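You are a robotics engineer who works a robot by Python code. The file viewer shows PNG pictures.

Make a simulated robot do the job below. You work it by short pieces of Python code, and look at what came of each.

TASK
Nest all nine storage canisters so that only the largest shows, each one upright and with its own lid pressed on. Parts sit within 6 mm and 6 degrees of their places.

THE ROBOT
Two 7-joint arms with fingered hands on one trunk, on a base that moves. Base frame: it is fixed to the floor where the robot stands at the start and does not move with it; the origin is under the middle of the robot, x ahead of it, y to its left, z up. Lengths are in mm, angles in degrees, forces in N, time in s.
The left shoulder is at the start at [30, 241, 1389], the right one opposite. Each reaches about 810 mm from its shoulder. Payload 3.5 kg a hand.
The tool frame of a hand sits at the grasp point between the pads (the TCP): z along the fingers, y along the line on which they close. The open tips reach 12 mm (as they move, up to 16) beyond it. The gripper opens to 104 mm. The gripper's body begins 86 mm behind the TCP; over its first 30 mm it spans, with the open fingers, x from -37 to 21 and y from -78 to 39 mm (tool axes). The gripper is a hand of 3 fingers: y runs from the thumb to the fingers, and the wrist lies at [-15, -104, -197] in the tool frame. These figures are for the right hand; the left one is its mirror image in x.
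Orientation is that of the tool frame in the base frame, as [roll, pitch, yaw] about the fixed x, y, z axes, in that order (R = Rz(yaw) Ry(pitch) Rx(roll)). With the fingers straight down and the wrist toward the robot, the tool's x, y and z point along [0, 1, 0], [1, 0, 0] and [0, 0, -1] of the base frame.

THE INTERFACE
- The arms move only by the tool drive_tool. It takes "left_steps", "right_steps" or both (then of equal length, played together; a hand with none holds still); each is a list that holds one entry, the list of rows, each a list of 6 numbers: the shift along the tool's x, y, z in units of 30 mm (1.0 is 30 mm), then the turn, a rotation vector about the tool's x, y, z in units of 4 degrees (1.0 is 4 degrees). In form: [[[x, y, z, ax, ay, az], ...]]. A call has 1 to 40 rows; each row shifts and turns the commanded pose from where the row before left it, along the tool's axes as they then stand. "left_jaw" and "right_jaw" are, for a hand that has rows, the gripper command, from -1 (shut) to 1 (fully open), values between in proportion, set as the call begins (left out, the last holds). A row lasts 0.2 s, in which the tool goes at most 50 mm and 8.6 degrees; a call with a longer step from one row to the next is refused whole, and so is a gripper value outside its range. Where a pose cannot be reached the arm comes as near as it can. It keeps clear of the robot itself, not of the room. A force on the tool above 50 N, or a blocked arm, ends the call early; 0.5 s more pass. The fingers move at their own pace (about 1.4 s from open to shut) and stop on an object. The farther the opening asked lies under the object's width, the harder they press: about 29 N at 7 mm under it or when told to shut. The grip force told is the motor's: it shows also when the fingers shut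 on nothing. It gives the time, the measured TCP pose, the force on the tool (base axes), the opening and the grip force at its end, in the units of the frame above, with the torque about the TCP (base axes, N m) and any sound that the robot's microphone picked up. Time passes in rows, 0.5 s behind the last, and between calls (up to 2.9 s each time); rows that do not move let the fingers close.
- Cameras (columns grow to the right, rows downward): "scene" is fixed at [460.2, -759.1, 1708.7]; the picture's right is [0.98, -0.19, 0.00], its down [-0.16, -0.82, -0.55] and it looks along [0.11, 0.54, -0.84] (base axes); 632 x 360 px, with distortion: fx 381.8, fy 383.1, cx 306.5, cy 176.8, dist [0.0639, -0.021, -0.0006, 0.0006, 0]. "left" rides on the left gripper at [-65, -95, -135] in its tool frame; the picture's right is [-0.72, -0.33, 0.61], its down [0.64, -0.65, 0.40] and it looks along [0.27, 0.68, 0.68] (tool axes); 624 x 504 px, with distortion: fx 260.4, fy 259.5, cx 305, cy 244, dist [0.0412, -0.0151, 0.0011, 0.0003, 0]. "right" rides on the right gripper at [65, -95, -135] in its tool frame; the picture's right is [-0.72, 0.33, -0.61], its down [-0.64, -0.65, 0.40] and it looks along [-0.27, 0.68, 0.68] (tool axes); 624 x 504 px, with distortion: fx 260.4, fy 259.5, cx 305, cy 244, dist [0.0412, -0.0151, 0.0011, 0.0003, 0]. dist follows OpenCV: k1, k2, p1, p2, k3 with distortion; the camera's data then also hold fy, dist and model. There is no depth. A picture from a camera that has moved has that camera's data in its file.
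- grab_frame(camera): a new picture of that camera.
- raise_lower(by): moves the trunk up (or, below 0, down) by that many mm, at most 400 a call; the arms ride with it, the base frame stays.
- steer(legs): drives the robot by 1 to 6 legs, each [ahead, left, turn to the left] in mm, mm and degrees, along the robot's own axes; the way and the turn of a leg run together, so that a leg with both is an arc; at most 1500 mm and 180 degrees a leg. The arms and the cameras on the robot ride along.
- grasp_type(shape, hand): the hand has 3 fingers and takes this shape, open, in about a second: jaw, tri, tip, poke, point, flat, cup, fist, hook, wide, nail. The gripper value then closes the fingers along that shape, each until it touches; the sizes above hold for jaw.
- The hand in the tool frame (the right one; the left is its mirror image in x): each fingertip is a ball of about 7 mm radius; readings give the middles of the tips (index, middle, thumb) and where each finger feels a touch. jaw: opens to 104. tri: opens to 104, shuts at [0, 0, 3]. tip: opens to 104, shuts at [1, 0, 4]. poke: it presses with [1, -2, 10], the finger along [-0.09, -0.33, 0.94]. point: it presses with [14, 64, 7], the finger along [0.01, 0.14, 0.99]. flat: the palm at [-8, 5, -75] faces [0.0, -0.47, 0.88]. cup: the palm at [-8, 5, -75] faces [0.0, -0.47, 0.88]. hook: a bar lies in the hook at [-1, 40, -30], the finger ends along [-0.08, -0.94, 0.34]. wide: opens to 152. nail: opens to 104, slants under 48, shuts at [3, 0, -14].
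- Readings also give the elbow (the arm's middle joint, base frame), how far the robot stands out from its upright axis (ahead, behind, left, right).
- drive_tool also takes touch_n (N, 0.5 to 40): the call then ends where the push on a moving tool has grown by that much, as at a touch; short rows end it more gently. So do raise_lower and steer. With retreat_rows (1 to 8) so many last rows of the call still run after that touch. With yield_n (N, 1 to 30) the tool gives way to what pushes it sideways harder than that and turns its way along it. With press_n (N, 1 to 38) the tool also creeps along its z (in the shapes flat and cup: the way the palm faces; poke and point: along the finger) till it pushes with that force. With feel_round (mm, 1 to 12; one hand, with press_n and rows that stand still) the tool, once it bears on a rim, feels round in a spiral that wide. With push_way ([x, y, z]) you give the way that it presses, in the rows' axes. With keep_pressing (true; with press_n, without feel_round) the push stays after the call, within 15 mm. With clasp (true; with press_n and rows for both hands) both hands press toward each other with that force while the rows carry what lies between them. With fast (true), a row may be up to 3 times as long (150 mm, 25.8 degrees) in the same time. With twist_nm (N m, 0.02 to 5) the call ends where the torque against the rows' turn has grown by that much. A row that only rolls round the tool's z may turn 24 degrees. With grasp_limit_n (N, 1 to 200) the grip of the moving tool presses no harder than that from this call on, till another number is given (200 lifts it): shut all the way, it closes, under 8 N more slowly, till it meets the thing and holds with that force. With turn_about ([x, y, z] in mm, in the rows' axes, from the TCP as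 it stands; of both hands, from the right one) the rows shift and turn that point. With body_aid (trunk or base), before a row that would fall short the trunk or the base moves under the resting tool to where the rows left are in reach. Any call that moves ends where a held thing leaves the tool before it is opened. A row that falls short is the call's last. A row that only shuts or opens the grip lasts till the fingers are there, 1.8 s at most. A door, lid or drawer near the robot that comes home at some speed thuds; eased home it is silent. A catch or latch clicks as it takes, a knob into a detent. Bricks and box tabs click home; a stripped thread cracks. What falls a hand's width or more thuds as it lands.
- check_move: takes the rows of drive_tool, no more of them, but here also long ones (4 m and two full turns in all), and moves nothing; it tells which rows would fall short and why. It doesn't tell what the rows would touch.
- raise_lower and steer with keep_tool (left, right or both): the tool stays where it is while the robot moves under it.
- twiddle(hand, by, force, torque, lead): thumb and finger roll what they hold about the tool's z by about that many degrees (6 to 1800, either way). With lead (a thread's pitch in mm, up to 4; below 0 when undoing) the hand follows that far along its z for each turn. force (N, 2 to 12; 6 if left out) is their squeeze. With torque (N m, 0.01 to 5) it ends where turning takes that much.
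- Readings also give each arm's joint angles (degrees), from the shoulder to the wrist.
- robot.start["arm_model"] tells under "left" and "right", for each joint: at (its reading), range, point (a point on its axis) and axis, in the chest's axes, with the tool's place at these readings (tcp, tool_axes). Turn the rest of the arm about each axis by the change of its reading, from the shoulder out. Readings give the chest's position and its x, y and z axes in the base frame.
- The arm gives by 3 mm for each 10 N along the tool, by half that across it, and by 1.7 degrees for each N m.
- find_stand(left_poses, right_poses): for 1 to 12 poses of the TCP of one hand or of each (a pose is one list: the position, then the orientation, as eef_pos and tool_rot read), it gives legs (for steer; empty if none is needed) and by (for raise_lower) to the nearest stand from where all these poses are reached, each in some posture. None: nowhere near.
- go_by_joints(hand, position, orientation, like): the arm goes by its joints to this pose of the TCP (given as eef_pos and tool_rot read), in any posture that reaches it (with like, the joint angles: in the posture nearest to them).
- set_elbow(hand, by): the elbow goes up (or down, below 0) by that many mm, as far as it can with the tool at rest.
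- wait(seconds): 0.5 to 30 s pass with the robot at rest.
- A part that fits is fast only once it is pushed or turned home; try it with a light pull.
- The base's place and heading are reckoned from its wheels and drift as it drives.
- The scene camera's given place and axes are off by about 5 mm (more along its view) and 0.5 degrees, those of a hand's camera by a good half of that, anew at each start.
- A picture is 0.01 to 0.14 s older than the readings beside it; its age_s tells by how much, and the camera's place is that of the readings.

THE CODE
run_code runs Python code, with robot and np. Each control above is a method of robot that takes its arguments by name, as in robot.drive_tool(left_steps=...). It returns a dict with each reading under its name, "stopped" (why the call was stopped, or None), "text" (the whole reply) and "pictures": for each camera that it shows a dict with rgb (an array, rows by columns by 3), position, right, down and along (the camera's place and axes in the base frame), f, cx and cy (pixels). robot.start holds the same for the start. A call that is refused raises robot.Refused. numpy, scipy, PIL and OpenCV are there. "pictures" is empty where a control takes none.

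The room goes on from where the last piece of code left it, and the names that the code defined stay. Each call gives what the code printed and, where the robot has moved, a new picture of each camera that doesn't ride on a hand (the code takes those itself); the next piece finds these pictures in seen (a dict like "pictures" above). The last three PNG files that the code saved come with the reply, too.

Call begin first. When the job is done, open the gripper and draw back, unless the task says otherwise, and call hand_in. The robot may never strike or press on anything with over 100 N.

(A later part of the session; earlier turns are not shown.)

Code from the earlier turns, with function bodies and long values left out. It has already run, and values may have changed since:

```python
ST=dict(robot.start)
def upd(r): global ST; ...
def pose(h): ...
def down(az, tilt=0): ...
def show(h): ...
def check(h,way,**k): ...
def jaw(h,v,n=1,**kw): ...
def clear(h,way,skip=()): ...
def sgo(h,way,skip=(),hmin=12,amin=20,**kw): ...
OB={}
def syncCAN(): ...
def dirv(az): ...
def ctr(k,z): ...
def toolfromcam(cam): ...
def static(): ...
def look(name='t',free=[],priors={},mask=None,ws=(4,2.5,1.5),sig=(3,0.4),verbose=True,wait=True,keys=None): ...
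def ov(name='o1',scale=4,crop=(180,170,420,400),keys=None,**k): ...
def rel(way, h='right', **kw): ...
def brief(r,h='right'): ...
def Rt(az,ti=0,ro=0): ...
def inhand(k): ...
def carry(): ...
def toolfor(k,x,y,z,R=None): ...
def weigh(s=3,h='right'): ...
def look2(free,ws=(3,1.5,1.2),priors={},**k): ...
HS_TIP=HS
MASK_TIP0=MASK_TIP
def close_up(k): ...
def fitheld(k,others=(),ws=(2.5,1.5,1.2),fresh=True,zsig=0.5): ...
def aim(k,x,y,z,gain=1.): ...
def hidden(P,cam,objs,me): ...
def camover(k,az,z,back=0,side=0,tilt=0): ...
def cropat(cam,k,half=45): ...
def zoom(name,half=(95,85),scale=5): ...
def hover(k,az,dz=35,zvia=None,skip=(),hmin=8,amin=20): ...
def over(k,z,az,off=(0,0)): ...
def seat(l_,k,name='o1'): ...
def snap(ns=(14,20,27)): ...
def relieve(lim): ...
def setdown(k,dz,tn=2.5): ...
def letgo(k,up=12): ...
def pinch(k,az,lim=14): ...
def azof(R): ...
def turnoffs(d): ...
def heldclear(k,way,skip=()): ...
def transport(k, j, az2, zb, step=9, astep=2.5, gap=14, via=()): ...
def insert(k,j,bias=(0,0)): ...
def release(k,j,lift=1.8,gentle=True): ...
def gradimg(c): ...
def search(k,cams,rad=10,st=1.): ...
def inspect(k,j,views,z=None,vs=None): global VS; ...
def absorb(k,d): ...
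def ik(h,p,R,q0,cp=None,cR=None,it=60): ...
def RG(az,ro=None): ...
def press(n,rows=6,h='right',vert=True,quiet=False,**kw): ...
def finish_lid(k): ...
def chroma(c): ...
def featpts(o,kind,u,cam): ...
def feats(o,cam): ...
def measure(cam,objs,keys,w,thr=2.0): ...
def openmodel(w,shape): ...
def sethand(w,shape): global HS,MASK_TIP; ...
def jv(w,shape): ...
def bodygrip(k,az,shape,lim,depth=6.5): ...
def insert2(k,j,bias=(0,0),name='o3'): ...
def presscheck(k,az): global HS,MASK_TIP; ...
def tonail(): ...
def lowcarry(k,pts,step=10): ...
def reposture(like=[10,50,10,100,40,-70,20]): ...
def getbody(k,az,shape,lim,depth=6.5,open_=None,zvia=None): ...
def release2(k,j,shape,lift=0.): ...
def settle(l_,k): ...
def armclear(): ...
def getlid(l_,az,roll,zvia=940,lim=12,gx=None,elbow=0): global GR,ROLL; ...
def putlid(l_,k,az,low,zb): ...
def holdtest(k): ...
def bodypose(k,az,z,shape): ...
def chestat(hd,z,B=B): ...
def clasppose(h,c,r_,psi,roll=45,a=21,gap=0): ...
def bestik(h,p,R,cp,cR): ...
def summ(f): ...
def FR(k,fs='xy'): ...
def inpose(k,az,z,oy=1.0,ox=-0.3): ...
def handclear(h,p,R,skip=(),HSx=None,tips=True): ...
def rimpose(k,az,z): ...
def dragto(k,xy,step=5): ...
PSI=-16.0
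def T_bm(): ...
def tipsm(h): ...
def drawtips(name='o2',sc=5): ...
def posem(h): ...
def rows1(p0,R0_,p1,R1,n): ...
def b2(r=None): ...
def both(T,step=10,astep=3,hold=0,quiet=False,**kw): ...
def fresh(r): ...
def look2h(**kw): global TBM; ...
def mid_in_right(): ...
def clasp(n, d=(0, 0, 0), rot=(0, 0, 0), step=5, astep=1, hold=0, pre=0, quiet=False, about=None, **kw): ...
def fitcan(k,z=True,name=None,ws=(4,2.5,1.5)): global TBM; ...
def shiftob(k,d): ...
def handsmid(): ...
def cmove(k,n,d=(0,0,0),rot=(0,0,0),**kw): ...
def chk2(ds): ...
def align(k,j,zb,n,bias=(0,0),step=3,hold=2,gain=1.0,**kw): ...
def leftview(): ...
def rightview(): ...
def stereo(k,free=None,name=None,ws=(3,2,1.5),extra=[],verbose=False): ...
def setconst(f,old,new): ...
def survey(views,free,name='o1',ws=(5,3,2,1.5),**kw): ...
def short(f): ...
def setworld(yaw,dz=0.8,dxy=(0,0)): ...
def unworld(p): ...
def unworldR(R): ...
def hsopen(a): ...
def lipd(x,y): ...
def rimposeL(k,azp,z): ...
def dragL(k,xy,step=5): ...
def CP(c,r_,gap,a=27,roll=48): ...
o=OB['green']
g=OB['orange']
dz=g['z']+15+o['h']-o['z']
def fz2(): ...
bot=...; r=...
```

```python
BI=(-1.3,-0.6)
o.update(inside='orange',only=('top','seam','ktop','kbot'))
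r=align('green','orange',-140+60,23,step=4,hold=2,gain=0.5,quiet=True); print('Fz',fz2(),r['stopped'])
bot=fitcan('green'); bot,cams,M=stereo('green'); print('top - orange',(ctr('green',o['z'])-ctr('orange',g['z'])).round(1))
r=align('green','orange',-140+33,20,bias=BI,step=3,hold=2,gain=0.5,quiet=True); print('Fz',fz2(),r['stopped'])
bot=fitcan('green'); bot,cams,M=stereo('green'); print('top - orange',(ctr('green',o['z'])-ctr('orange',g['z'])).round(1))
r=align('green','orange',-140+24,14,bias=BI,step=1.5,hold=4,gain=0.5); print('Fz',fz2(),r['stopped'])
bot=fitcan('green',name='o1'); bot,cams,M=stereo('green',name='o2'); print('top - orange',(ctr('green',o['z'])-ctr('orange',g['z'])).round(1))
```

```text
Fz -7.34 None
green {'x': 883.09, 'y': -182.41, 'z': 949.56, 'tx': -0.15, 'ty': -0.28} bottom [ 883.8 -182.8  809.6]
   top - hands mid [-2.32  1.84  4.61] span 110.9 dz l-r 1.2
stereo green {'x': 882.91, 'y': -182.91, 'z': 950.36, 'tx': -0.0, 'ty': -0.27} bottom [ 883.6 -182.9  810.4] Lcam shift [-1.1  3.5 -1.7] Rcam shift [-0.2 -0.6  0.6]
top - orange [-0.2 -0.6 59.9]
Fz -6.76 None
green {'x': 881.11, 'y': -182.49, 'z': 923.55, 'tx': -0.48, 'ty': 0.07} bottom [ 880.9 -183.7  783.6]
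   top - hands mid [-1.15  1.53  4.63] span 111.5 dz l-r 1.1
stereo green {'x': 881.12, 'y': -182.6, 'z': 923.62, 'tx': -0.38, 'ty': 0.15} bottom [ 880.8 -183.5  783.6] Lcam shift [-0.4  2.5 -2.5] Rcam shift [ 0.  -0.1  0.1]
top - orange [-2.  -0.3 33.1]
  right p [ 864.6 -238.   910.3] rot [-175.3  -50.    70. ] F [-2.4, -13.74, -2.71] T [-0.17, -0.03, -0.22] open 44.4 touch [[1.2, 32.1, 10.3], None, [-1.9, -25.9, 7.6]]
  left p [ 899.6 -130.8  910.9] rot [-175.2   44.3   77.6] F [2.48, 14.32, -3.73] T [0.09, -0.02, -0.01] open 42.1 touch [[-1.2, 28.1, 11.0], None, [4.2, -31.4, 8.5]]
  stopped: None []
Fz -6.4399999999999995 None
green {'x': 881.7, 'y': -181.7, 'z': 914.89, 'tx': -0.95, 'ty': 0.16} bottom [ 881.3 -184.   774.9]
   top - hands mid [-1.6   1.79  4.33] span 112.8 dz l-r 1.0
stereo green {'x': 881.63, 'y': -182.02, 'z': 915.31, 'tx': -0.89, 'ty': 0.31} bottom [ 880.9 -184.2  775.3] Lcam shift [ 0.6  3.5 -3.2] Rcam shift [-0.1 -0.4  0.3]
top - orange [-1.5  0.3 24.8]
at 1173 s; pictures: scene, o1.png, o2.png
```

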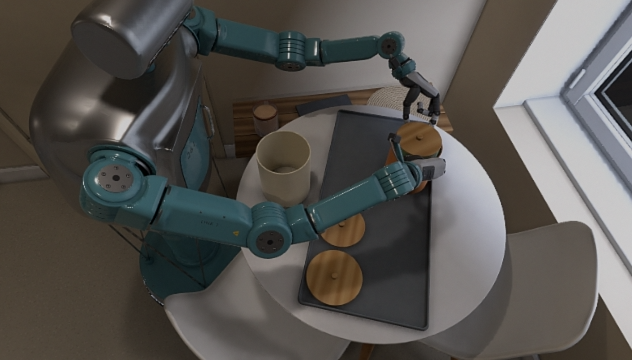

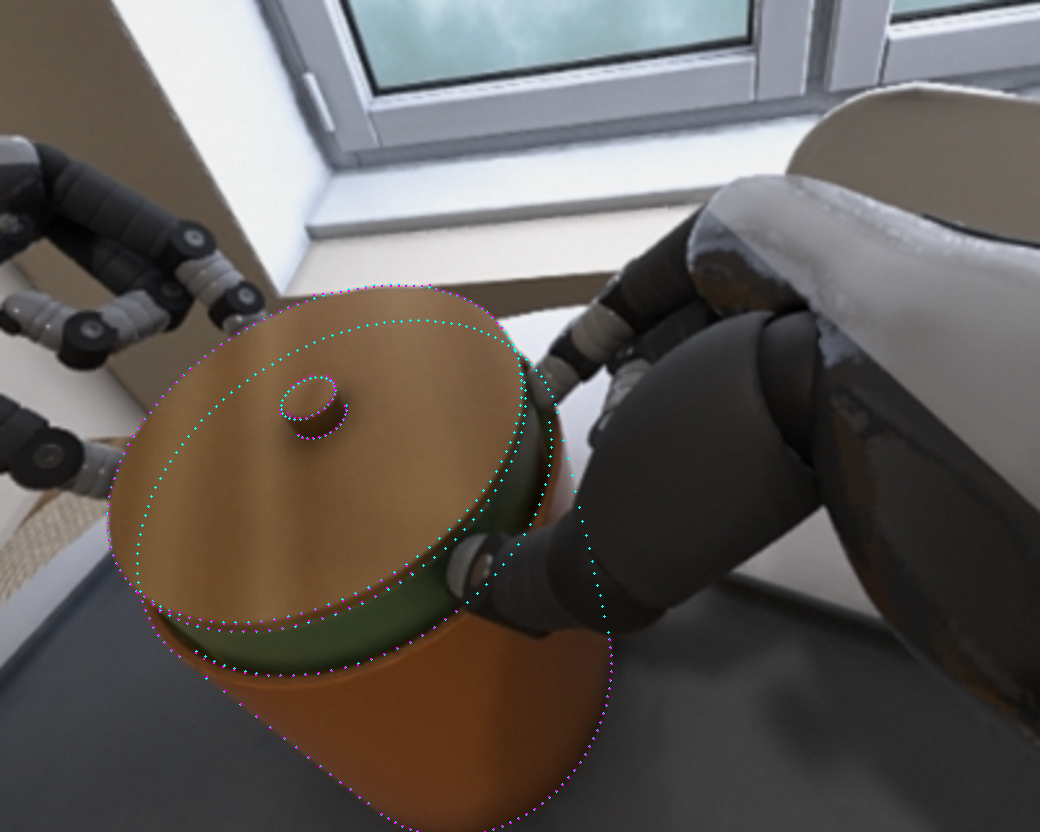

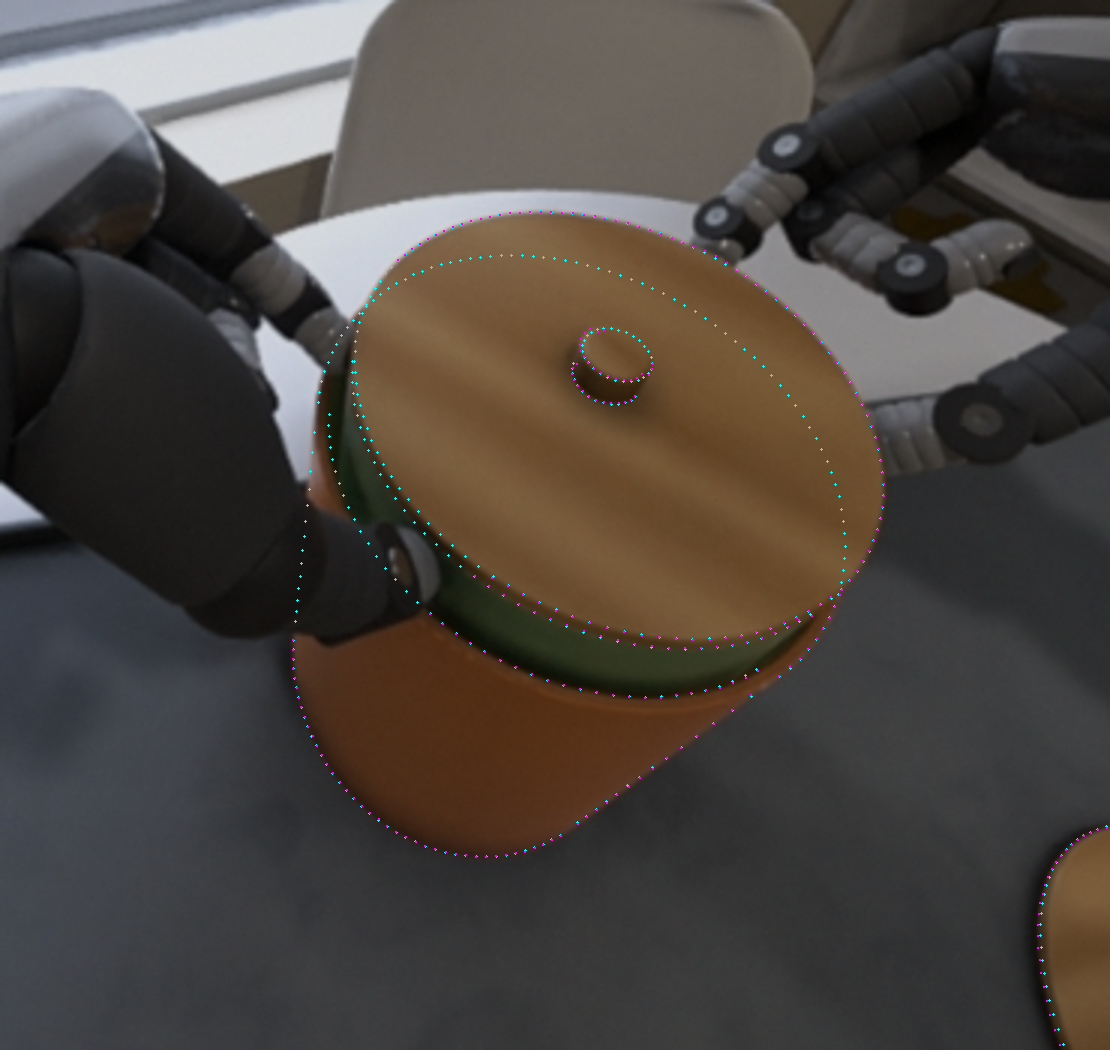

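```python
r=cmove('green',12,d=(0,0,-3),rot=(0.4,0,0),step=0.75,hold=3); print('Fz',fz2())
def ease_off(n1=18,s1=0.45,n2=3,s2=2.5):
    pr,Rr=pose('right'); pl,Rl=pose('left'); v=pl-pr; v[2]=0; v/=np.linalg.norm(v); a={}
    for h,R,s_ in (('right',Rr,-1),('left',Rl,1)):
        a[h+'_steps']=[[[float(x) for x in np.r_[R.T@(s_*v*s1)/30,0,0,0]]]*n1+[[float(x) for x in np.r_[R.T@(s_*v*s2+[0,0,1.5])/30,0,0,0]]]*n2]
    r=robot.drive_tool(**a); fresh(r); b2(r); return r
r=ease_off()
o.update(x=g['x']+BI[0],y=g['y']+BI[1],z=g['z']-11.4,tx=0.,ty=0.,only=('top','ktop','kbot'))
look2h(); zoom('o1',half=(200,180),scale=2.6)
```

```text
right p [ 866.3 -236.9  906.4] rot [-175.2  -50.7   70.3] F [-1.63, -11.67, -2.0] T [-0.11, -0.03, -0.22] open 44.3 touch [[0.0, 32.1, 9.6], None, [-2.3, -26.1, 6.6]]
  left p [ 900.8 -129.7  908.2] rot [-174.9   43.5   77.9] F [1.58, 12.26, -3.25] T [0.12, -0.04, -0.02] open 41.7 touch [[-2.0, 28.1, 10.6], None, [5.4, -31.0, 9.6]]
  stopped: None []
Fz -5.25
  right p [ 862.4 -234.6  908.3] rot [-175.2  -51.4   71.1] F [0.0, 0.4, -0.7] T [-0.03, -0.01, 0.0] open 38.4 touch None
  left p [ 900.  -131.3  910.9] rot [-175.4   44.1   77.3] F [0.1, -0.7, 0.4] T [-0.02, 0.0, -0.03] open 37.9 touch None
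  stopped: stopped in row 17 (left hand): the held thing left the tool; the commanded pose is now the measured one ['stopped in row 17 (left hand): the held thing left the tool; the commanded pose is now the measured one']
at 1179 s; pictures: scene, o1.png
```

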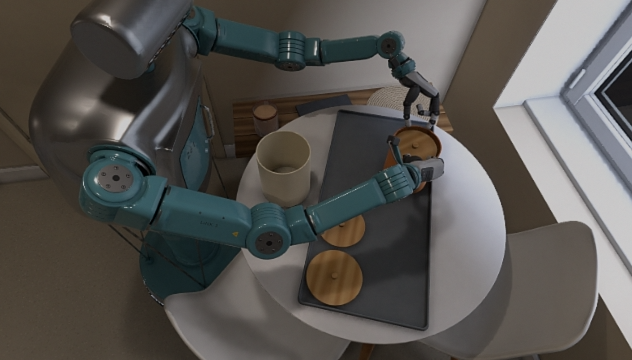

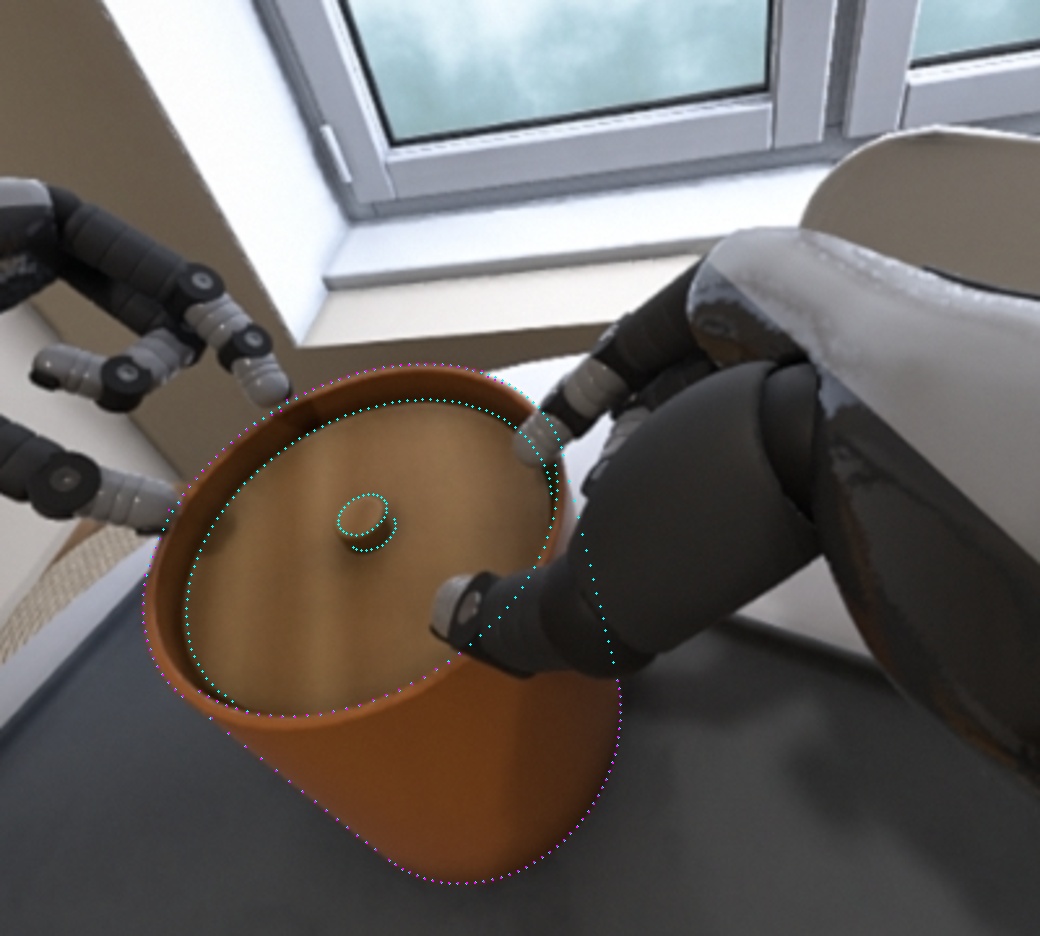

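```python
v=dirv(PSI+90); u=dirv(PSI)
T={h:(posem(h)[0]+s_*20*v+[0,0,50]-10*u,posem(h)[1]) for h,s_ in (('right',-1),('left',1))}
r=both(T,step=8,quiet=True)
o.pop('held',None)
look2h(free=FR('green',('x','y','z')),ws=(4,2.5,1.5))
bot,cams,M=stereo('green',free=FR('green',('x','y','z')),extra=FR('orange'),name='o2',ws=(2,1.5))
print('top - orange',(ctr('green',o['z'])-ctr('orange',g['z'])).round(2),g['x'],g['y'])
bot,cams,M=stereo('green',extra=FR('orange'),name='o2',ws=(2,1.5))
print('top - orange',(ctr('green',o['z'])-ctr('orange',g['z'])).round(2)); o.update(tx=0.,ty=0.)
zoom('o1',half=(200,180),scale=2.6)
```

```text
stereo green {'x': 879.24, 'y': -183.28, 'z': 879.78, 'tx': 0.0, 'ty': 0.0} bottom [ 879.2 -183.3  739.8] Lcam shift [-0.8  1.6 -0.2] Rcam shift [-1.7 -1.3  0.5]
top - orange [ -2.39  -0.44 -10.72] 881.6262393975487 -182.8367590776988
stereo green {'x': 878.79, 'y': -183.09, 'z': 879.77, 'tx': -0.33, 'ty': 0.08} bottom [ 878.6 -183.9  739.8] Lcam shift [-1.9  1.2 -0. ] Rcam shift [-2.  -1.   0.4]
top - orange [ -2.38  -0.31 -10.73]
at 1182 s; pictures: scene, o2.png, o1.png
```

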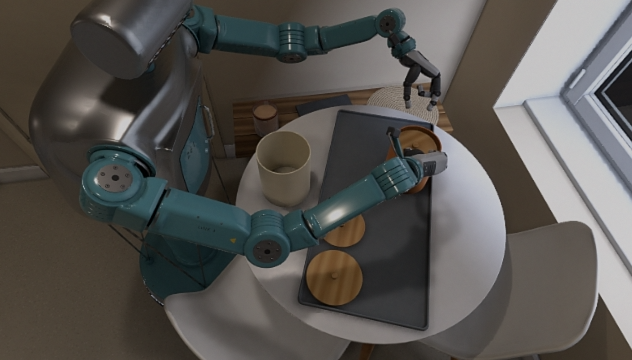

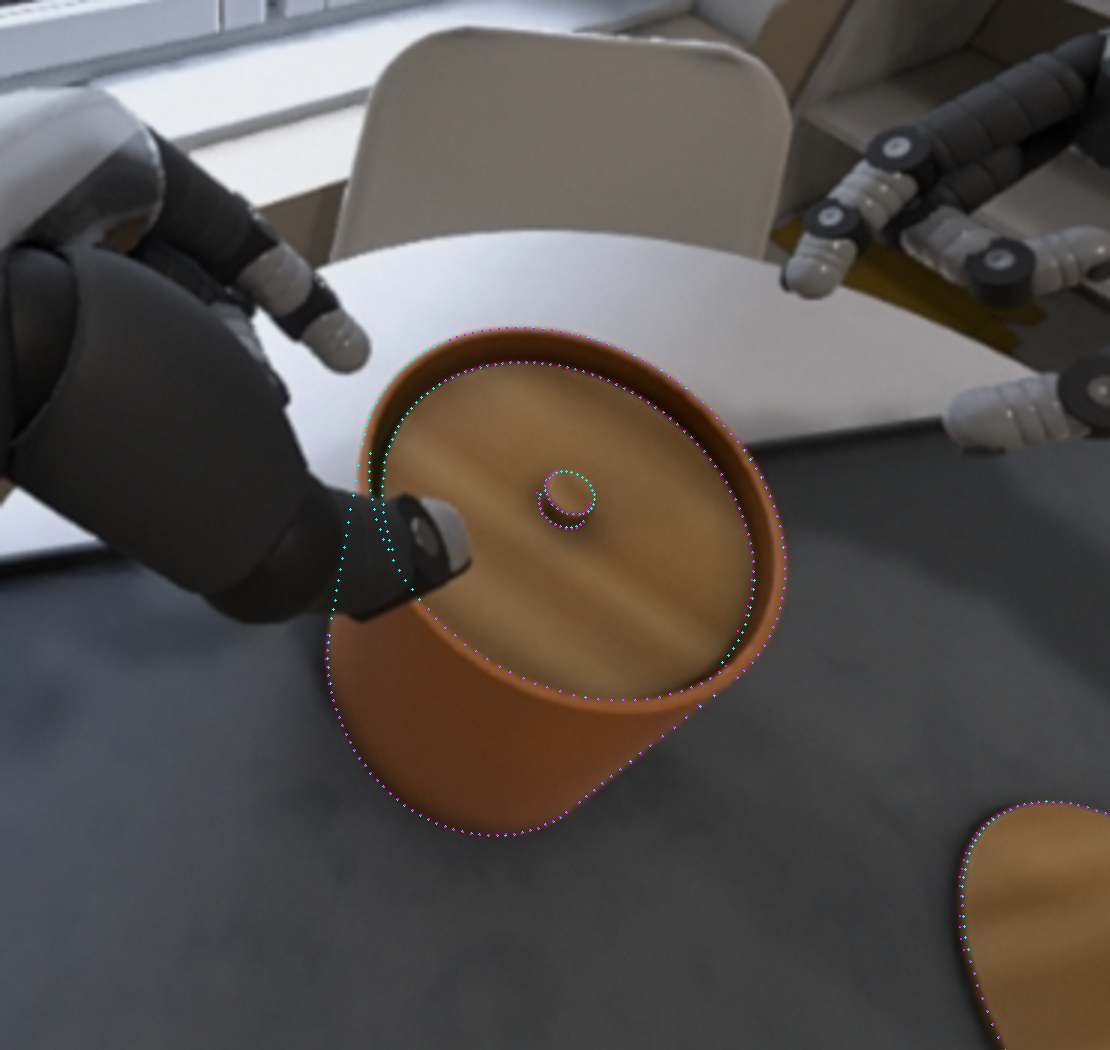

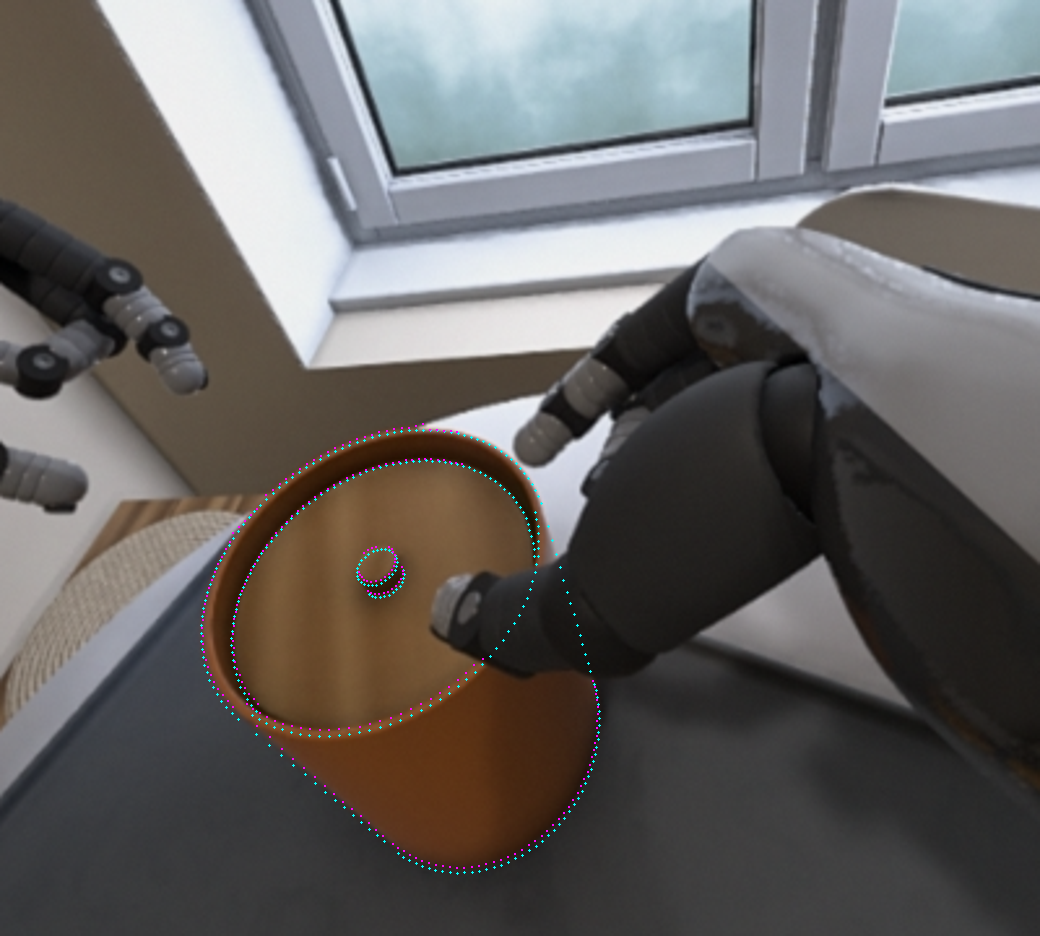

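```python
B=np.r_[ST['robot x, y, heading'][:2],0.]; print(B,ST['chest position'],chestat(PSI,1108,B)[0])
RNG=np.array(robot.start['arm_model']['right']['range'])
def marg(q): return round(float(np.min(np.minimum(q-RNG[:,0],RNG[:,1]-q))))
P=np.array([728,-180.,0])
for D,zc in ((0,1300),(0,1389),(80,1160),(80,1220),(130,1110),(130,1150),(150,1120)):
    cp,cR=chestat(PSI,zc,B-D*u); s_=''
    for c_ in (P+[0,0,884],P+[0,0,1072],np.array([523,-147,1072.]),np.array([523,-147,915.])):
        for h in ('right','left'):
            p,R=clasppose(h,c_,65.5,PSI,roll=48,a=29,gap=-4); q=bestik(h,p,R,cp,cR)
            s_+=f" {h[0]}:q4={q[0][3]:.0f},q6={q[0][5]:.0f},e={q[1]:.0f},c={q[3]}"
        s_+=' |'
    print(D,zc,s_)
```

```text
[153.1 -63.3   0. ] [232.9, -89.4, 1108.3] [ 225.41  -84.04 1108.  ]
0 1300  r:q4=61,q6=-45,e=0,c=122 l:q4=63,q6=-51,e=0,c=152 | r:q4=90,q6=-68,e=0,c=223 l:q4=91,q6=-77,e=0,c=214 | r:q4=140,q6=-79,e=0,c=138 l:q4=140,q6=-81,e=0,c=206 | r:q4=118,q6=-56,e=0,c=162 l:q4=118,q6=-58,e=0,c=162 |
0 1389  r:q4=17,q6=-27,e=16,c=117 l:q4=17,q6=-36,e=11,c=157 | r:q4=76,q6=-52,e=0,c=261 l:q4=77,q6=-64,e=0,c=263 | r:q4=126,q6=-65,e=0,c=237 l:q4=127,q6=-60,e=0,c=176 | r:q4=97,q6=-41,e=0,c=162 l:q4=97,q6=-43,e=0,c=162 |
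80 1160  r:q4=70,q6=-57,e=0,c=114 l:q4=71,q6=-67,e=0,c=133 | r:q4=78,q6=-80,e=0,c=179 l:q4=79,q6=-87,e=0,c=172 | r:q4=134,q6=-94,e=0,c=92 l:q4=135,q6=-101,e=0,c=199 | r:q4=129,q6=-83,e=0,c=59 l:q4=130,q6=-70,e=0,c=162 |
80 1220  r:q4=53,q6=-45,e=0,c=122 l:q4=55,q6=-57,e=0,c=146 | r:q4=72,q6=-72,e=0,c=207 l:q4=74,q6=-79,e=0,c=203 | r:q4=131,q6=-87,e=0,c=104 l:q4=131,q6=-89,e=0,c=208 | r:q4=119,q6=-71,e=0,c=112 l:q4=119,q6=-73,e=0,c=162 |
130 1110  r:q4=61,q6=-60,e=0,c=110 l:q4=62,q6=-69,e=0,c=129 | r:q4=62,q6=-79,e=0,c=182 l:q4=63,q6=-85,e=0,c=178 | r:q4=124,q6=-95,e=0,c=89 l:q4=124,q6=-94,e=0,c=193 | r:q4=125,q6=-90,e=0,c=36 l:q4=125,q6=-85,e=0,c=162 |
130 1150  r:q4=50,q6=-52,e=0,c=115 l:q4=51,q6=-62,e=0,c=138 | r:q4=58,q6=-73,e=0,c=200 l:q4=60,q6=-81,e=0,c=198 | r:q4=123,q6=-91,e=0,c=93 l:q4=123,q6=-90,e=0,c=192 | r:q4=119,q6=-82,e=0,c=64 l:q4=120,q6=-83,e=0,c=162 |
150 1120  r:q4=47,q6=-55,e=0,c=113 l:q4=49,q6=-64,e=0,c=135 | r:q4=51,q6=-73,e=0,c=201 l:q4=52,q6=-80,e=0,c=200 | r:q4=119,q6=-93,e=0,c=90 l:q4=120,q6=-92,e=0,c=196 | r:q4=119,q6=-87,e=0,c=49 l:q4=120,q6=-87,e=0,c=162 |
at 1182 s; pictures: none, as the robot has not moved
```

```python
absorb('green',np.array([-2.4,-0.4])); g.update(x=881.5,y=-182.8)
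for h in ('right','left'): jaw(h,jv(44,'tip'))
def CP(c,r_,gap,a=29,roll=48): return {h:clasppose(h,c,r_,PSI,a=a,gap=gap,roll=roll) for h in ('right','left')}
HS=hsopen(29); syncCAN()
def clasp_on(k,depth=11,F=23):
    o=OB[k]; r_=o['r']; cc=ctr(k,o['z'])
    for h in ('right','left'):
        w=[CP(cc+[0,0,25],r_,14)[h],CP(cc+[0,0,-depth],r_,11)[h],CP(cc+[0,0,-depth],r_,-5)[h]]
        t=check(h,[(unworld(p),unworldR(R)) for p,R in w]); cl_=clear(h,w,skip=(k,)); print(h,t.split('\n')[0],cl_)
        if 'fall short' in t or cl_[0]['hand'][0]<8 or cl_[0]['arm'][0]<20: return False
    r=both(CP(cc+[0,0,25],r_,14),step=10,quiet=True)
    look2h(); cc=ctr(k,o['z'])
    r=both(CP(cc+[0,0,-depth],r_,11),step=5,touch_n=4,quiet=True)
    if r['stopped']: b2(r); return False
    look2h(); 
    r=both(CP(cc+[0,0,-depth],r_,4),step=3,touch_n=3,hold=2,quiet=True)
    look2h()
    r=both(CP(cc+[0,0,-depth],r_,3),step=1.5,touch_n=3,hold=2)
    print({h:v[0] for h,v in CP(cc+[0,0,-depth],r_,3).items()})
    r=clasp(12,hold=8,quiet=True)
    r=clasp(F,hold=10)
    print(ST['right_fingertips'],ST['left_fingertips'])
    return r['stopped'] is None and all(t is not None for t in (ST['right_touch'][0],ST['right_touch'][2],ST['left_touch'][0],ST['left_touch'][2]))
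ok=clasp_on('orange',F=24); print(ok)
if ok:
    bot=fitcan('orange')
    r=clasp(24,d=(0,0,13),step=2,hold=4); shiftob('orange',(-1,0,7))
    bot=fitcan('orange',ws=(5,3,2,1.5)); print(ST['right_fingertips'],ST['left_fingertips'])
    fresh(robot.wait(seconds=5))
    bot=fitcan('orange',name='o1'); b2()
```

```text
{'red': [1.2, -3.6], 'lg': [0.8, -1.3], 'blue': [-0.3, 0.8], 'yellow': [-1.4, 3.4], 'gray': [0.8, 4.7], 'pink': [-1.0, 2.0], 'green': [-2.4, -0.4]}
right every row is in reach ({'hand': (132, 'table'), 'arm': (126, 'beige')}, np.float64(0.0), array([ 70.14,   2.42, -32.88,  53.02,  51.21, -49.41,  36.17]))
left every row is in reach ({'hand': (132, 'table'), 'arm': (153, 'orange')}, np.float64(0.0), array([ 66.95,  18.11, -21.31,  55.32,  66.24, -59.63,  17.25]))
  right p [ 860.7 -252.2  881. ] rot [-179.9  -48.1   74. ] F [-0.39, 0.32, -0.09] T [0.01, -0.01, -0.03] open 43.5 touch None
  left p [ 901.8 -114.1  882.2] rot [-180.    48.    73.9] F [0.36, -0.14, 0.29] T [0.04, 0.0, -0.05] open 42.1 touch None
  stopped: None []
{'right': array([ 861.59, -252.24,  881.34]), 'left': array([ 901.41, -113.36,  881.34])}
  right p [ 867.3 -244.8  883.2] rot [179.9 -47.5  73.7] F [-7.9, -20.91, 4.0] T [-0.07, 0.22, 0.0] open 45.0 touch [[1.1, 30.8, 9.3], None, [-1.6, -33.0, 8.5]]
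  left p [ 899.8 -122.5  884.6] rot [-179.9   47.2   75.2] F [5.23, 21.21, 3.55] T [0.19, 0.08, -0.02] open 46.0 touch [[-0.9, 31.1, 10.6], None, [3.5, -33.0, 9.7]]
  stopped: None []
[[-1.7, 29.8, 4.2], [-8.9, -2.6, -55.2], [-6.2, -32.2, 1.2]] [[2.2, 31.5, 4.4], [8.8, -4.5, -53.8], [7.1, -31.0, 2.6]]
True
orange {'x': 881.27, 'y': -180.86, 'z': 891.87, 'tx': 0.11, 'ty': -0.15} bottom [ 881.7 -180.6  738.1]
   top - hands mid [-1.84  0.35  6.41] span 126.5 dz l-r 1.2
  right p [ 868.5 -239.3  891.2] rot [179.9 -46.9  73. ] F [-6.18, -22.7, -4.38] T [-0.16, 0.03, -0.27] open 45.5 touch [[1.4, 32.0, 9.0], None, [-5.0, -30.4, 7.8]]
  left p [ 899.4 -121.8  891.5] rot [-179.9   47.    75.5] F [6.09, 22.36, -4.54] T [0.19, -0.07, 0.24] open 45.3 touch [[-0.2, 31.5, 10.5], None, [5.6, -32.1, 10.1]]
  stopped: None []
orange {'x': 882.78, 'y': -181.5, 'z': 894.35, 'tx': -0.33, 'ty': -2.31} bottom [ 889.  -182.4  740.7]
   top - hands mid [-1.21  1.46  4.51] span 121.6 dz l-r 0.7
[[-2.3, 30.8, 4.3], [-8.6, -3.2, -55.8], [-7.7, -30.0, 1.8]] [[2.8, 32.0, 3.9], [9.6, -3.7, -55.5], [7.9, -29.4, 2.1]]
orange {'x': 882.75, 'y': -181.52, 'z': 894.16, 'tx': -0.34, 'ty': -2.31} bottom [ 889.  -182.4  740.5]
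   top - hands mid [-1.23  1.42  4.52] span 121.6 dz l-r 0.7
  right p [ 868.6 -241.7  889.3] rot [179.8 -47.   73.1] F [-6.24, -22.9, -4.57] T [-0.2, 0.03, -0.28] open 45.5 touch [[0.8, 32.2, 9.5], None, [-5.6, -30.4, 7.0]]
  left p [ 899.4 -124.2  890. ] rot [-179.9   46.9   75.6] F [6.17, 22.99, -4.7] T [0.24, -0.06, 0.27] open 45.3 touch [[-0.8, 32.4, 10.1], None, [5.4, -32.2, 10.1]]
at 1204 s; pictures: scene, o1.png
```

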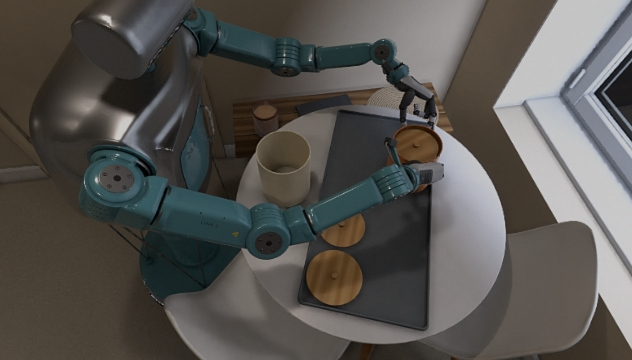

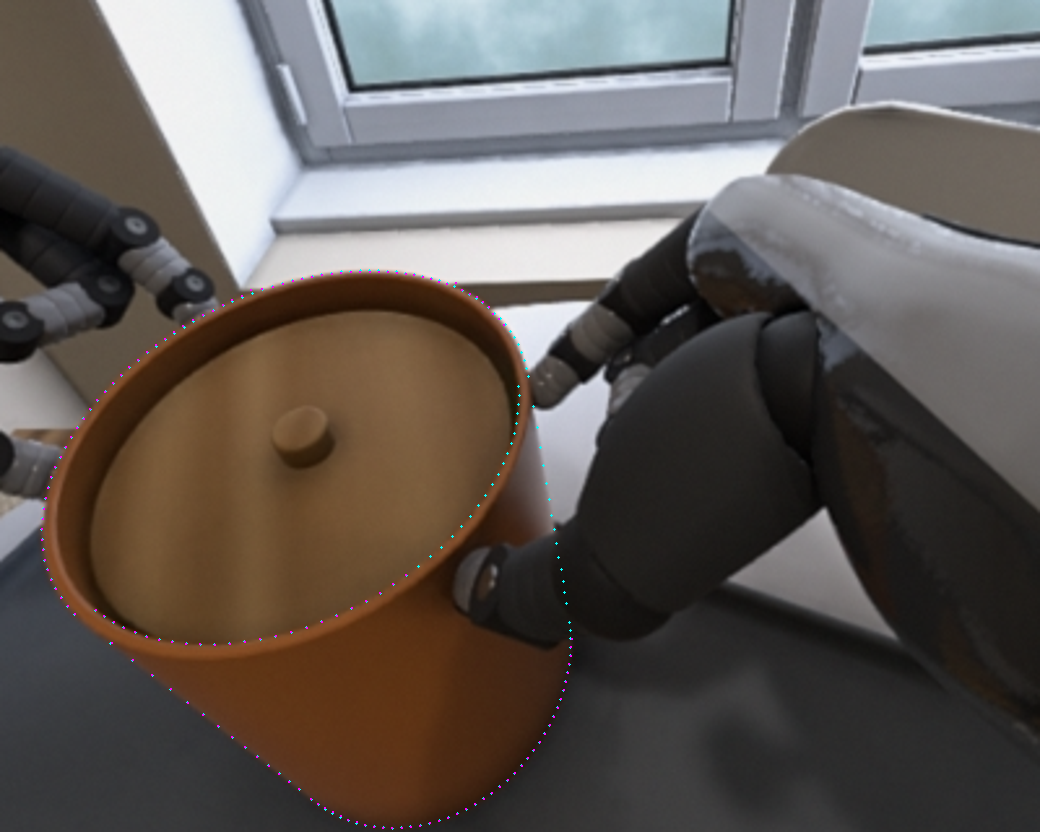

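```python
o=OB['orange']
r=cmove('orange',24,d=(-2,0,8),rot=(-o['tx'],-o['ty'],0),step=2,astep=0.5,hold=2,quiet=True)
bot=fitcan('orange')
r=cmove('orange',24,d=(728-o['x'],-180-o['y'],max(0,748-bot[2])),step=6,hold=2)
bot=fitcan('orange'); bot,cams,M=stereo('orange')
r=cmove('orange',24,d=(728-o['x'],-180-o['y'],741-bot[2]),rot=(-o['tx'],-o['ty'],0),step=2,astep=0.5,hold=2,quiet=True); print('Fz',fz2())
bot=fitcan('orange'); bot,cams,M=stereo('orange')
for i in range(6):
    r=cmove('orange',22 if i==0 else 18,d=(0,0,-2.5),step=0.85,hold=3,quiet=True); print('Fz',round(fz2(),2),handsmid().round(1))
    if fz2()>-1.5: break
o['z']=890.8; bot=fitcan('orange',name='o1'); b2()
```

```text
orange {'x': 880.86, 'y': -181.54, 'z': 903.73, 'tx': -0.28, 'ty': -0.33} bottom [ 881.7 -182.3  749.9]
   top - hands mid [-2.26  0.12  3.87] span 123.9 dz l-r 1.3
  right p [ 714.9 -240.1  901.1] rot [-177.   -46.5   70.8] F [-6.91, -23.25, -4.0] T [-0.22, 0.0, -0.26] open 46.1 touch [[0.3, 31.1, 8.9], None, [-5.8, -31.3, 7.7]]
  left p [ 746.4 -121.   901.6] rot [-176.4   47.1   78.2] F [6.95, 22.94, -4.67] T [0.22, -0.06, 0.31] open 45.8 touch [[-1.7, 33.5, 10.3], None, [5.8, -31.4, 9.8]]
  stopped: None []
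orange {'x': 728.14, 'y': -181.54, 'z': 904.25, 'tx': -0.61, 'ty': -0.57} bottom [ 729.7 -183.2  750.5]
   top - hands mid [-2.18  0.46  3.9 ] span 123.1 dz l-r 0.4
stereo orange {'x': 728.0, 'y': -181.43, 'z': 904.12, 'tx': -0.61, 'ty': -0.58} bottom [ 729.5 -183.1  750.3] Lcam shift [-0.3  2.3 -1. ] Rcam shift [-0.1  0.1 -0.1]
Fz -8.31
orange {'x': 727.35, 'y': -179.77, 'z': 893.91, 'tx': -0.14, 'ty': -0.46} bottom [ 728.6 -180.1  740.1]
   top - hands mid [-2.19 -0.63  3.22] span 124.9 dz l-r 2.4
stereo orange {'x': 727.68, 'y': -179.83, 'z': 894.0, 'tx': -0.21, 'ty': -0.37} bottom [ 728.7 -180.4  740.2] Lcam shift [-0.4  0.8 -2.9] Rcam shift [0.4 0.  0.2]
Fz -9.46 [ 728.4 -178.5  888. ]
Fz -4.99 [ 727.6 -179.2  887.6]
Fz 1.67 [ 727.7 -179.2  887.3]
orange {'x': 725.41, 'y': -181.48, 'z': 891.15, 'tx': 0.89, 'ty': -0.62} bottom [ 727.1 -179.1  737.4]
   top - hands mid [-3.86 -1.22  4.47] span 123.7 dz l-r 2.6
  right p [ 713.4 -240.   885.4] rot [-176.1  -47.5   70.5] F [-5.02, -17.47, 1.24] T [-0.11, 0.02, 0.01] open 45.7 touch [[0.9, 31.0, 8.9], None, [-4.6, -30.6, 7.2]]
  left p [ 745.2 -120.5  888. ] rot [-175.5   47.    78.2] F [6.0, 16.96, 0.69] T [0.13, -0.03, 0.08] open 45.9 touch [[-0.9, 32.6, 9.9], None, [5.1, -31.4, 9.2]]
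at 1220 s; pictures: scene, o1.png
```

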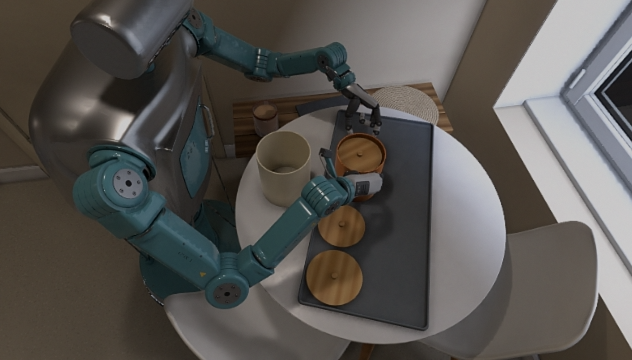

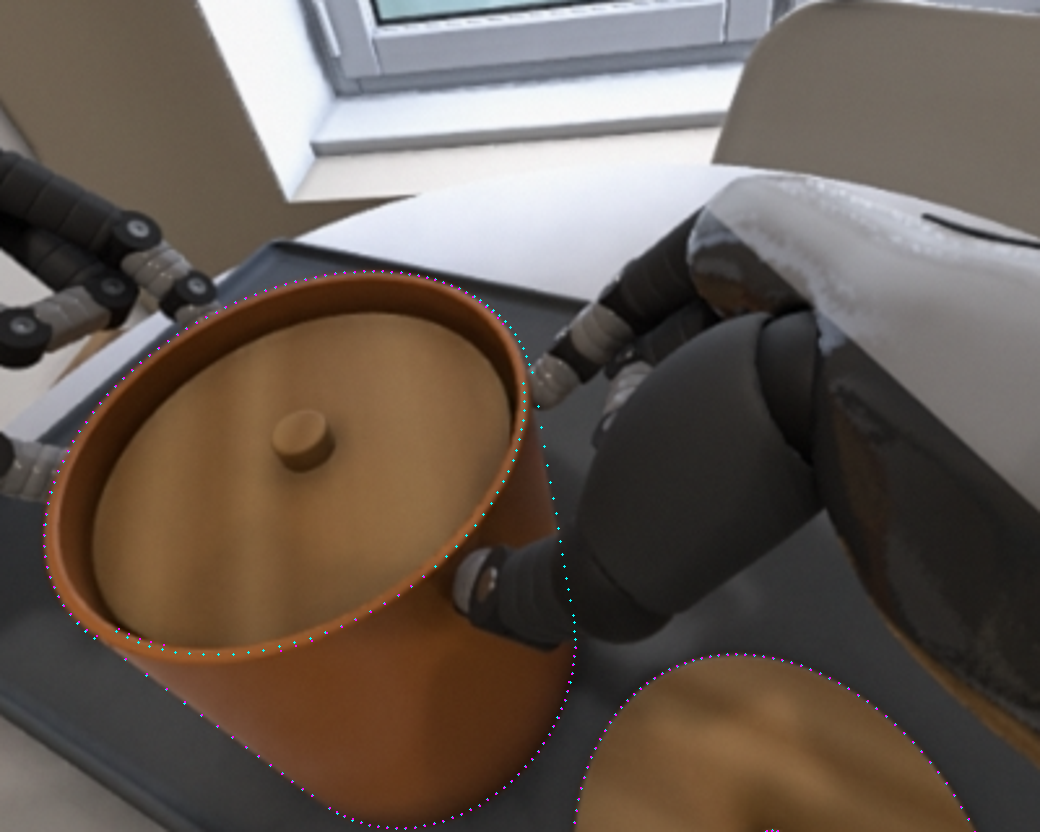

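```python
r=ease_off(n1=16,s1=0.9,n2=0)
T={h:(posem(h)[0]+s_*15*v,posem(h)[1]) for h,s_ in (('right',-1),('left',1))}
r=both(T,step=3,quiet=True)
T={h:(posem(h)[0]+s_*10*v+[0,0,75],posem(h)[1]) for h,s_ in (('right',-1),('left',1))}
r=both(T,step=10,quiet=True)
o.pop('held',None); o.update(x=727.5,y=-179.5,z=890.8,tx=0.,ty=0.)
gr=OB['green']; gr.pop('ghost'); gr.update(x=o['x']-2.4,y=o['y']-0.4,z=o['z']-10.9)
fr=FR('green',('x','y','z'))+FR('orange',('x','y','z'))
look2h(free=fr,ws=(4,2.5,1.5),verbose=True)
bot,cams,M=stereo('orange',free=fr,name='o2',ws=(2,1.5))
print('green - orange',(ctr('green',gr['z'])-ctr('orange',o['z'])).round(2))
zoom('o1',half=(200,180),scale=2.6)
```

```text
right p [ 708.3 -245.3  885.4] rot [-176.   -48.2   71.1] F [-0.9, -1.9, -0.6] T [-0.04, -0.02, 0.07] open 44.7 touch [None, None, [4.5, -27.7, 6.8]]
  left p [ 744.5 -114.2  886.2] rot [-175.4   47.7   77.5] F [1.1, 1.2, 0.0] T [0.03, 0.0, 0.01] open 42.5 touch [[-3.6, 25.9, 8.6], None, None]
  stopped: stopped in row 16 (right hand): the held thing left the tool; the commanded pose is now the measured one ['stopped in row 16 (right hand): the held thing left the tool; the commanded pose is now the measured one']
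n 420 med|r| 0.066 inl 0.97
tool in model [ 701.25 -268.83  960.51] [-175.86  -48.03   70.99] minus reading [ 2.35  3.77 -0.59] [-0.02  0.17  0.37]
stereo orange {'x': 724.85, 'y': -178.79, 'z': 890.61, 'tx': 0.0, 'ty': 0.0} bottom [ 724.9 -178.8  736.8] Lcam shift [-2.5  1.1 -2. ] Rcam shift [ 0.1 -0.3 -0. ]
green - orange [ -2.45  -0.33 -11.07]
at 1227 s; pictures: scene, o2.png, o1.png
```

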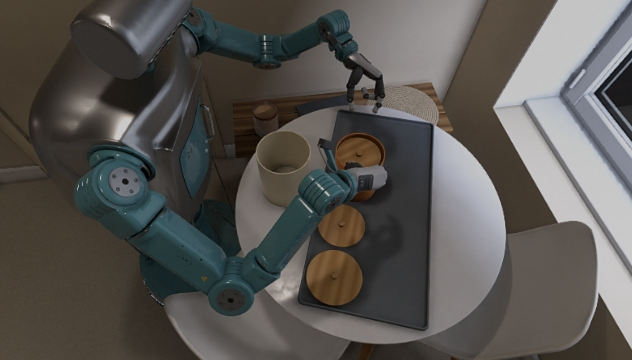

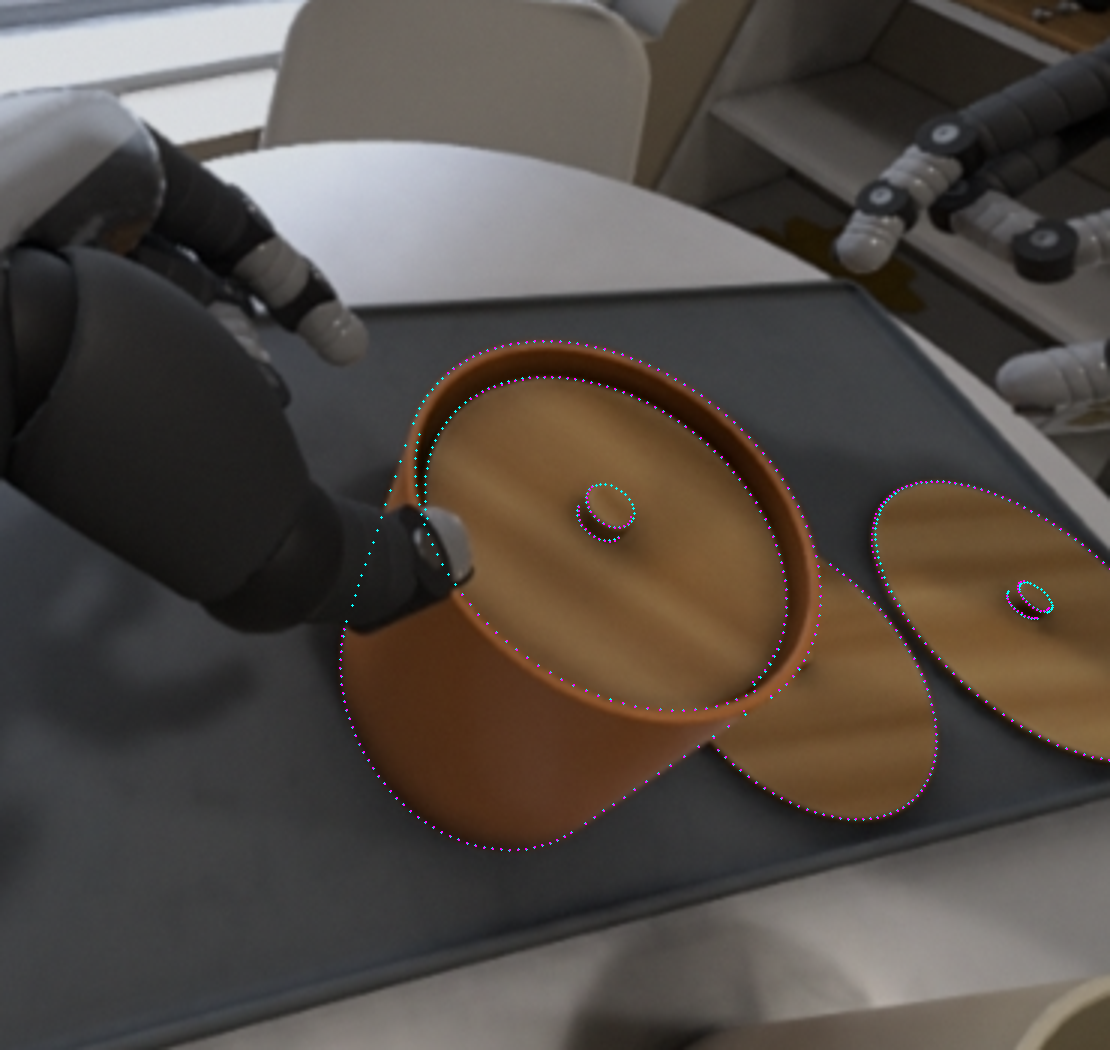

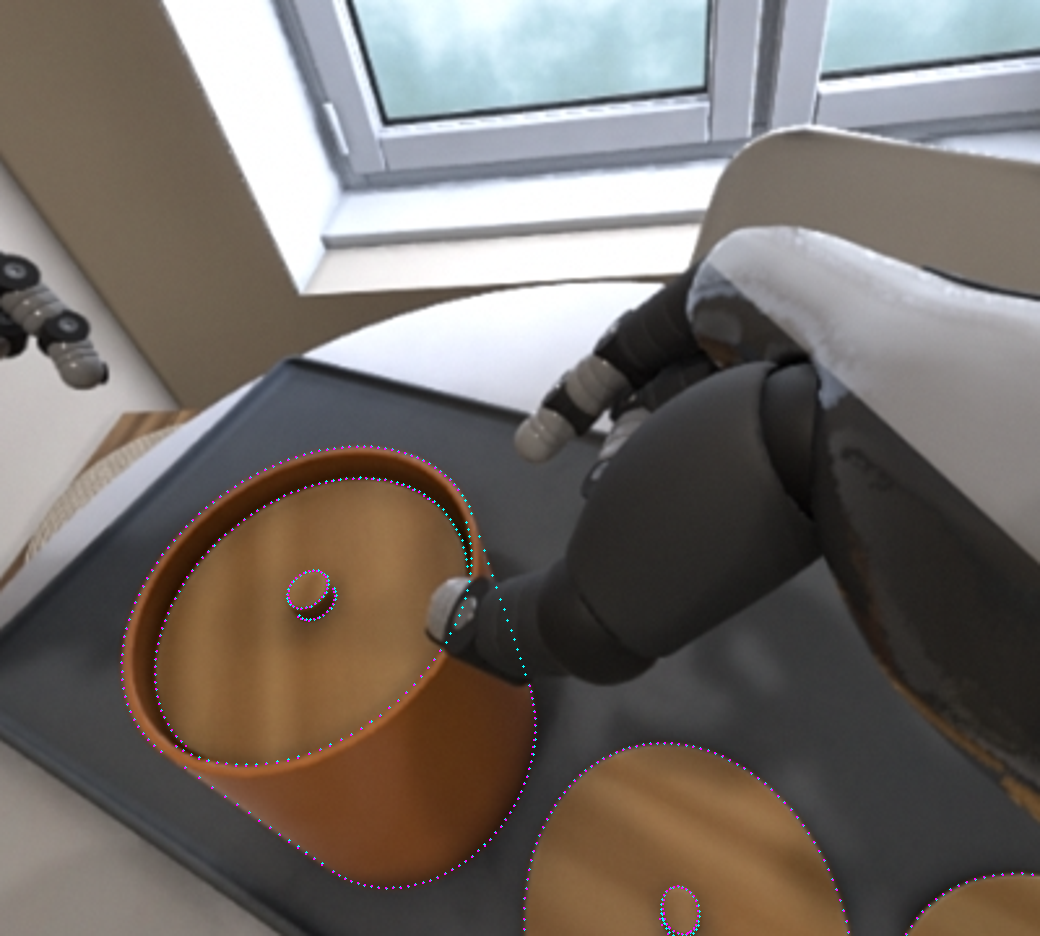

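```python
syncCAN()
r=upd(robot.raise_lower(by=110)); print(r['stopped'],ST['chest position'],ST['right_eef_pos'],ST['left_eef_pos'])
r=upd(robot.steer(legs=[[-80,0,0]])); print(r['stopped'],ST['robot x, y, heading'],ST['chest position'],ST['right_eef_pos'],ST['left_eef_pos'])
r=sgo('left',[(np.array([600,90,1080.]),down(-16,10))],quiet=True); show('left')
r=sgo('right',[(np.array([700,-230,980.]),down(5))],quiet=True); show('right')
jaw('right',-0.9,grasp_limit_n=8); HS=HS_TIP; MASK_TIP=MASK_TIP0
c=look(verbose=True,ws=(10,6,3,1.5),sig=(6,1))
zoom('o1',half=(300,240),scale=1.8)
```

```text
None [198.2, -80.2, 1218.2] [701.5, -272.1, 1068.5] [749.7, -92.0, 1069.0]
None [80.8, -50.5, -15.8] [119.4, -59.6, 1217.9] [623.3, -251.0, 1070.7] [672.3, -71.3, 1070.7]
left t 1232.9 pos [600.8, 88.9, 1081.5] rot [169.8, 0.0, 74.3] F [0.0, -1.0, -0.4] T [-0.04, 0.0, 0.02] open 45.2 grip 0.0 elbow [404.3, 365.3, 1102.3] q [49.2, 56.6, -23.6, 135.7, 47.1, -96.1, 49.1] chest [119.7, -59.7, 1217.9] stop None
right t 1235.3 pos [699.5, -228.6, 979.5] rot [180.0, -0.1, 95.0] F [0.3, 0.5, 0.0] T [-0.03, 0.0, -0.01] open 44.2 grip 0.0 elbow [347.2, -364.7, 1107.2] q [72.8, 2.6, -50.9, 62.3, 34.8, -73.9, 23.4] chest [119.6, -59.9, 1217.9] stop None
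n 515 med|r| 0.1 inl 1.0
tool in model [ 700.7  -225.43  980.07] [-179.75   -0.17   95.3 ] minus reading [0.9  2.87 0.67] [-0.06  0.25  0.3 ]
at 1238 s; pictures: scene, o1.png
```

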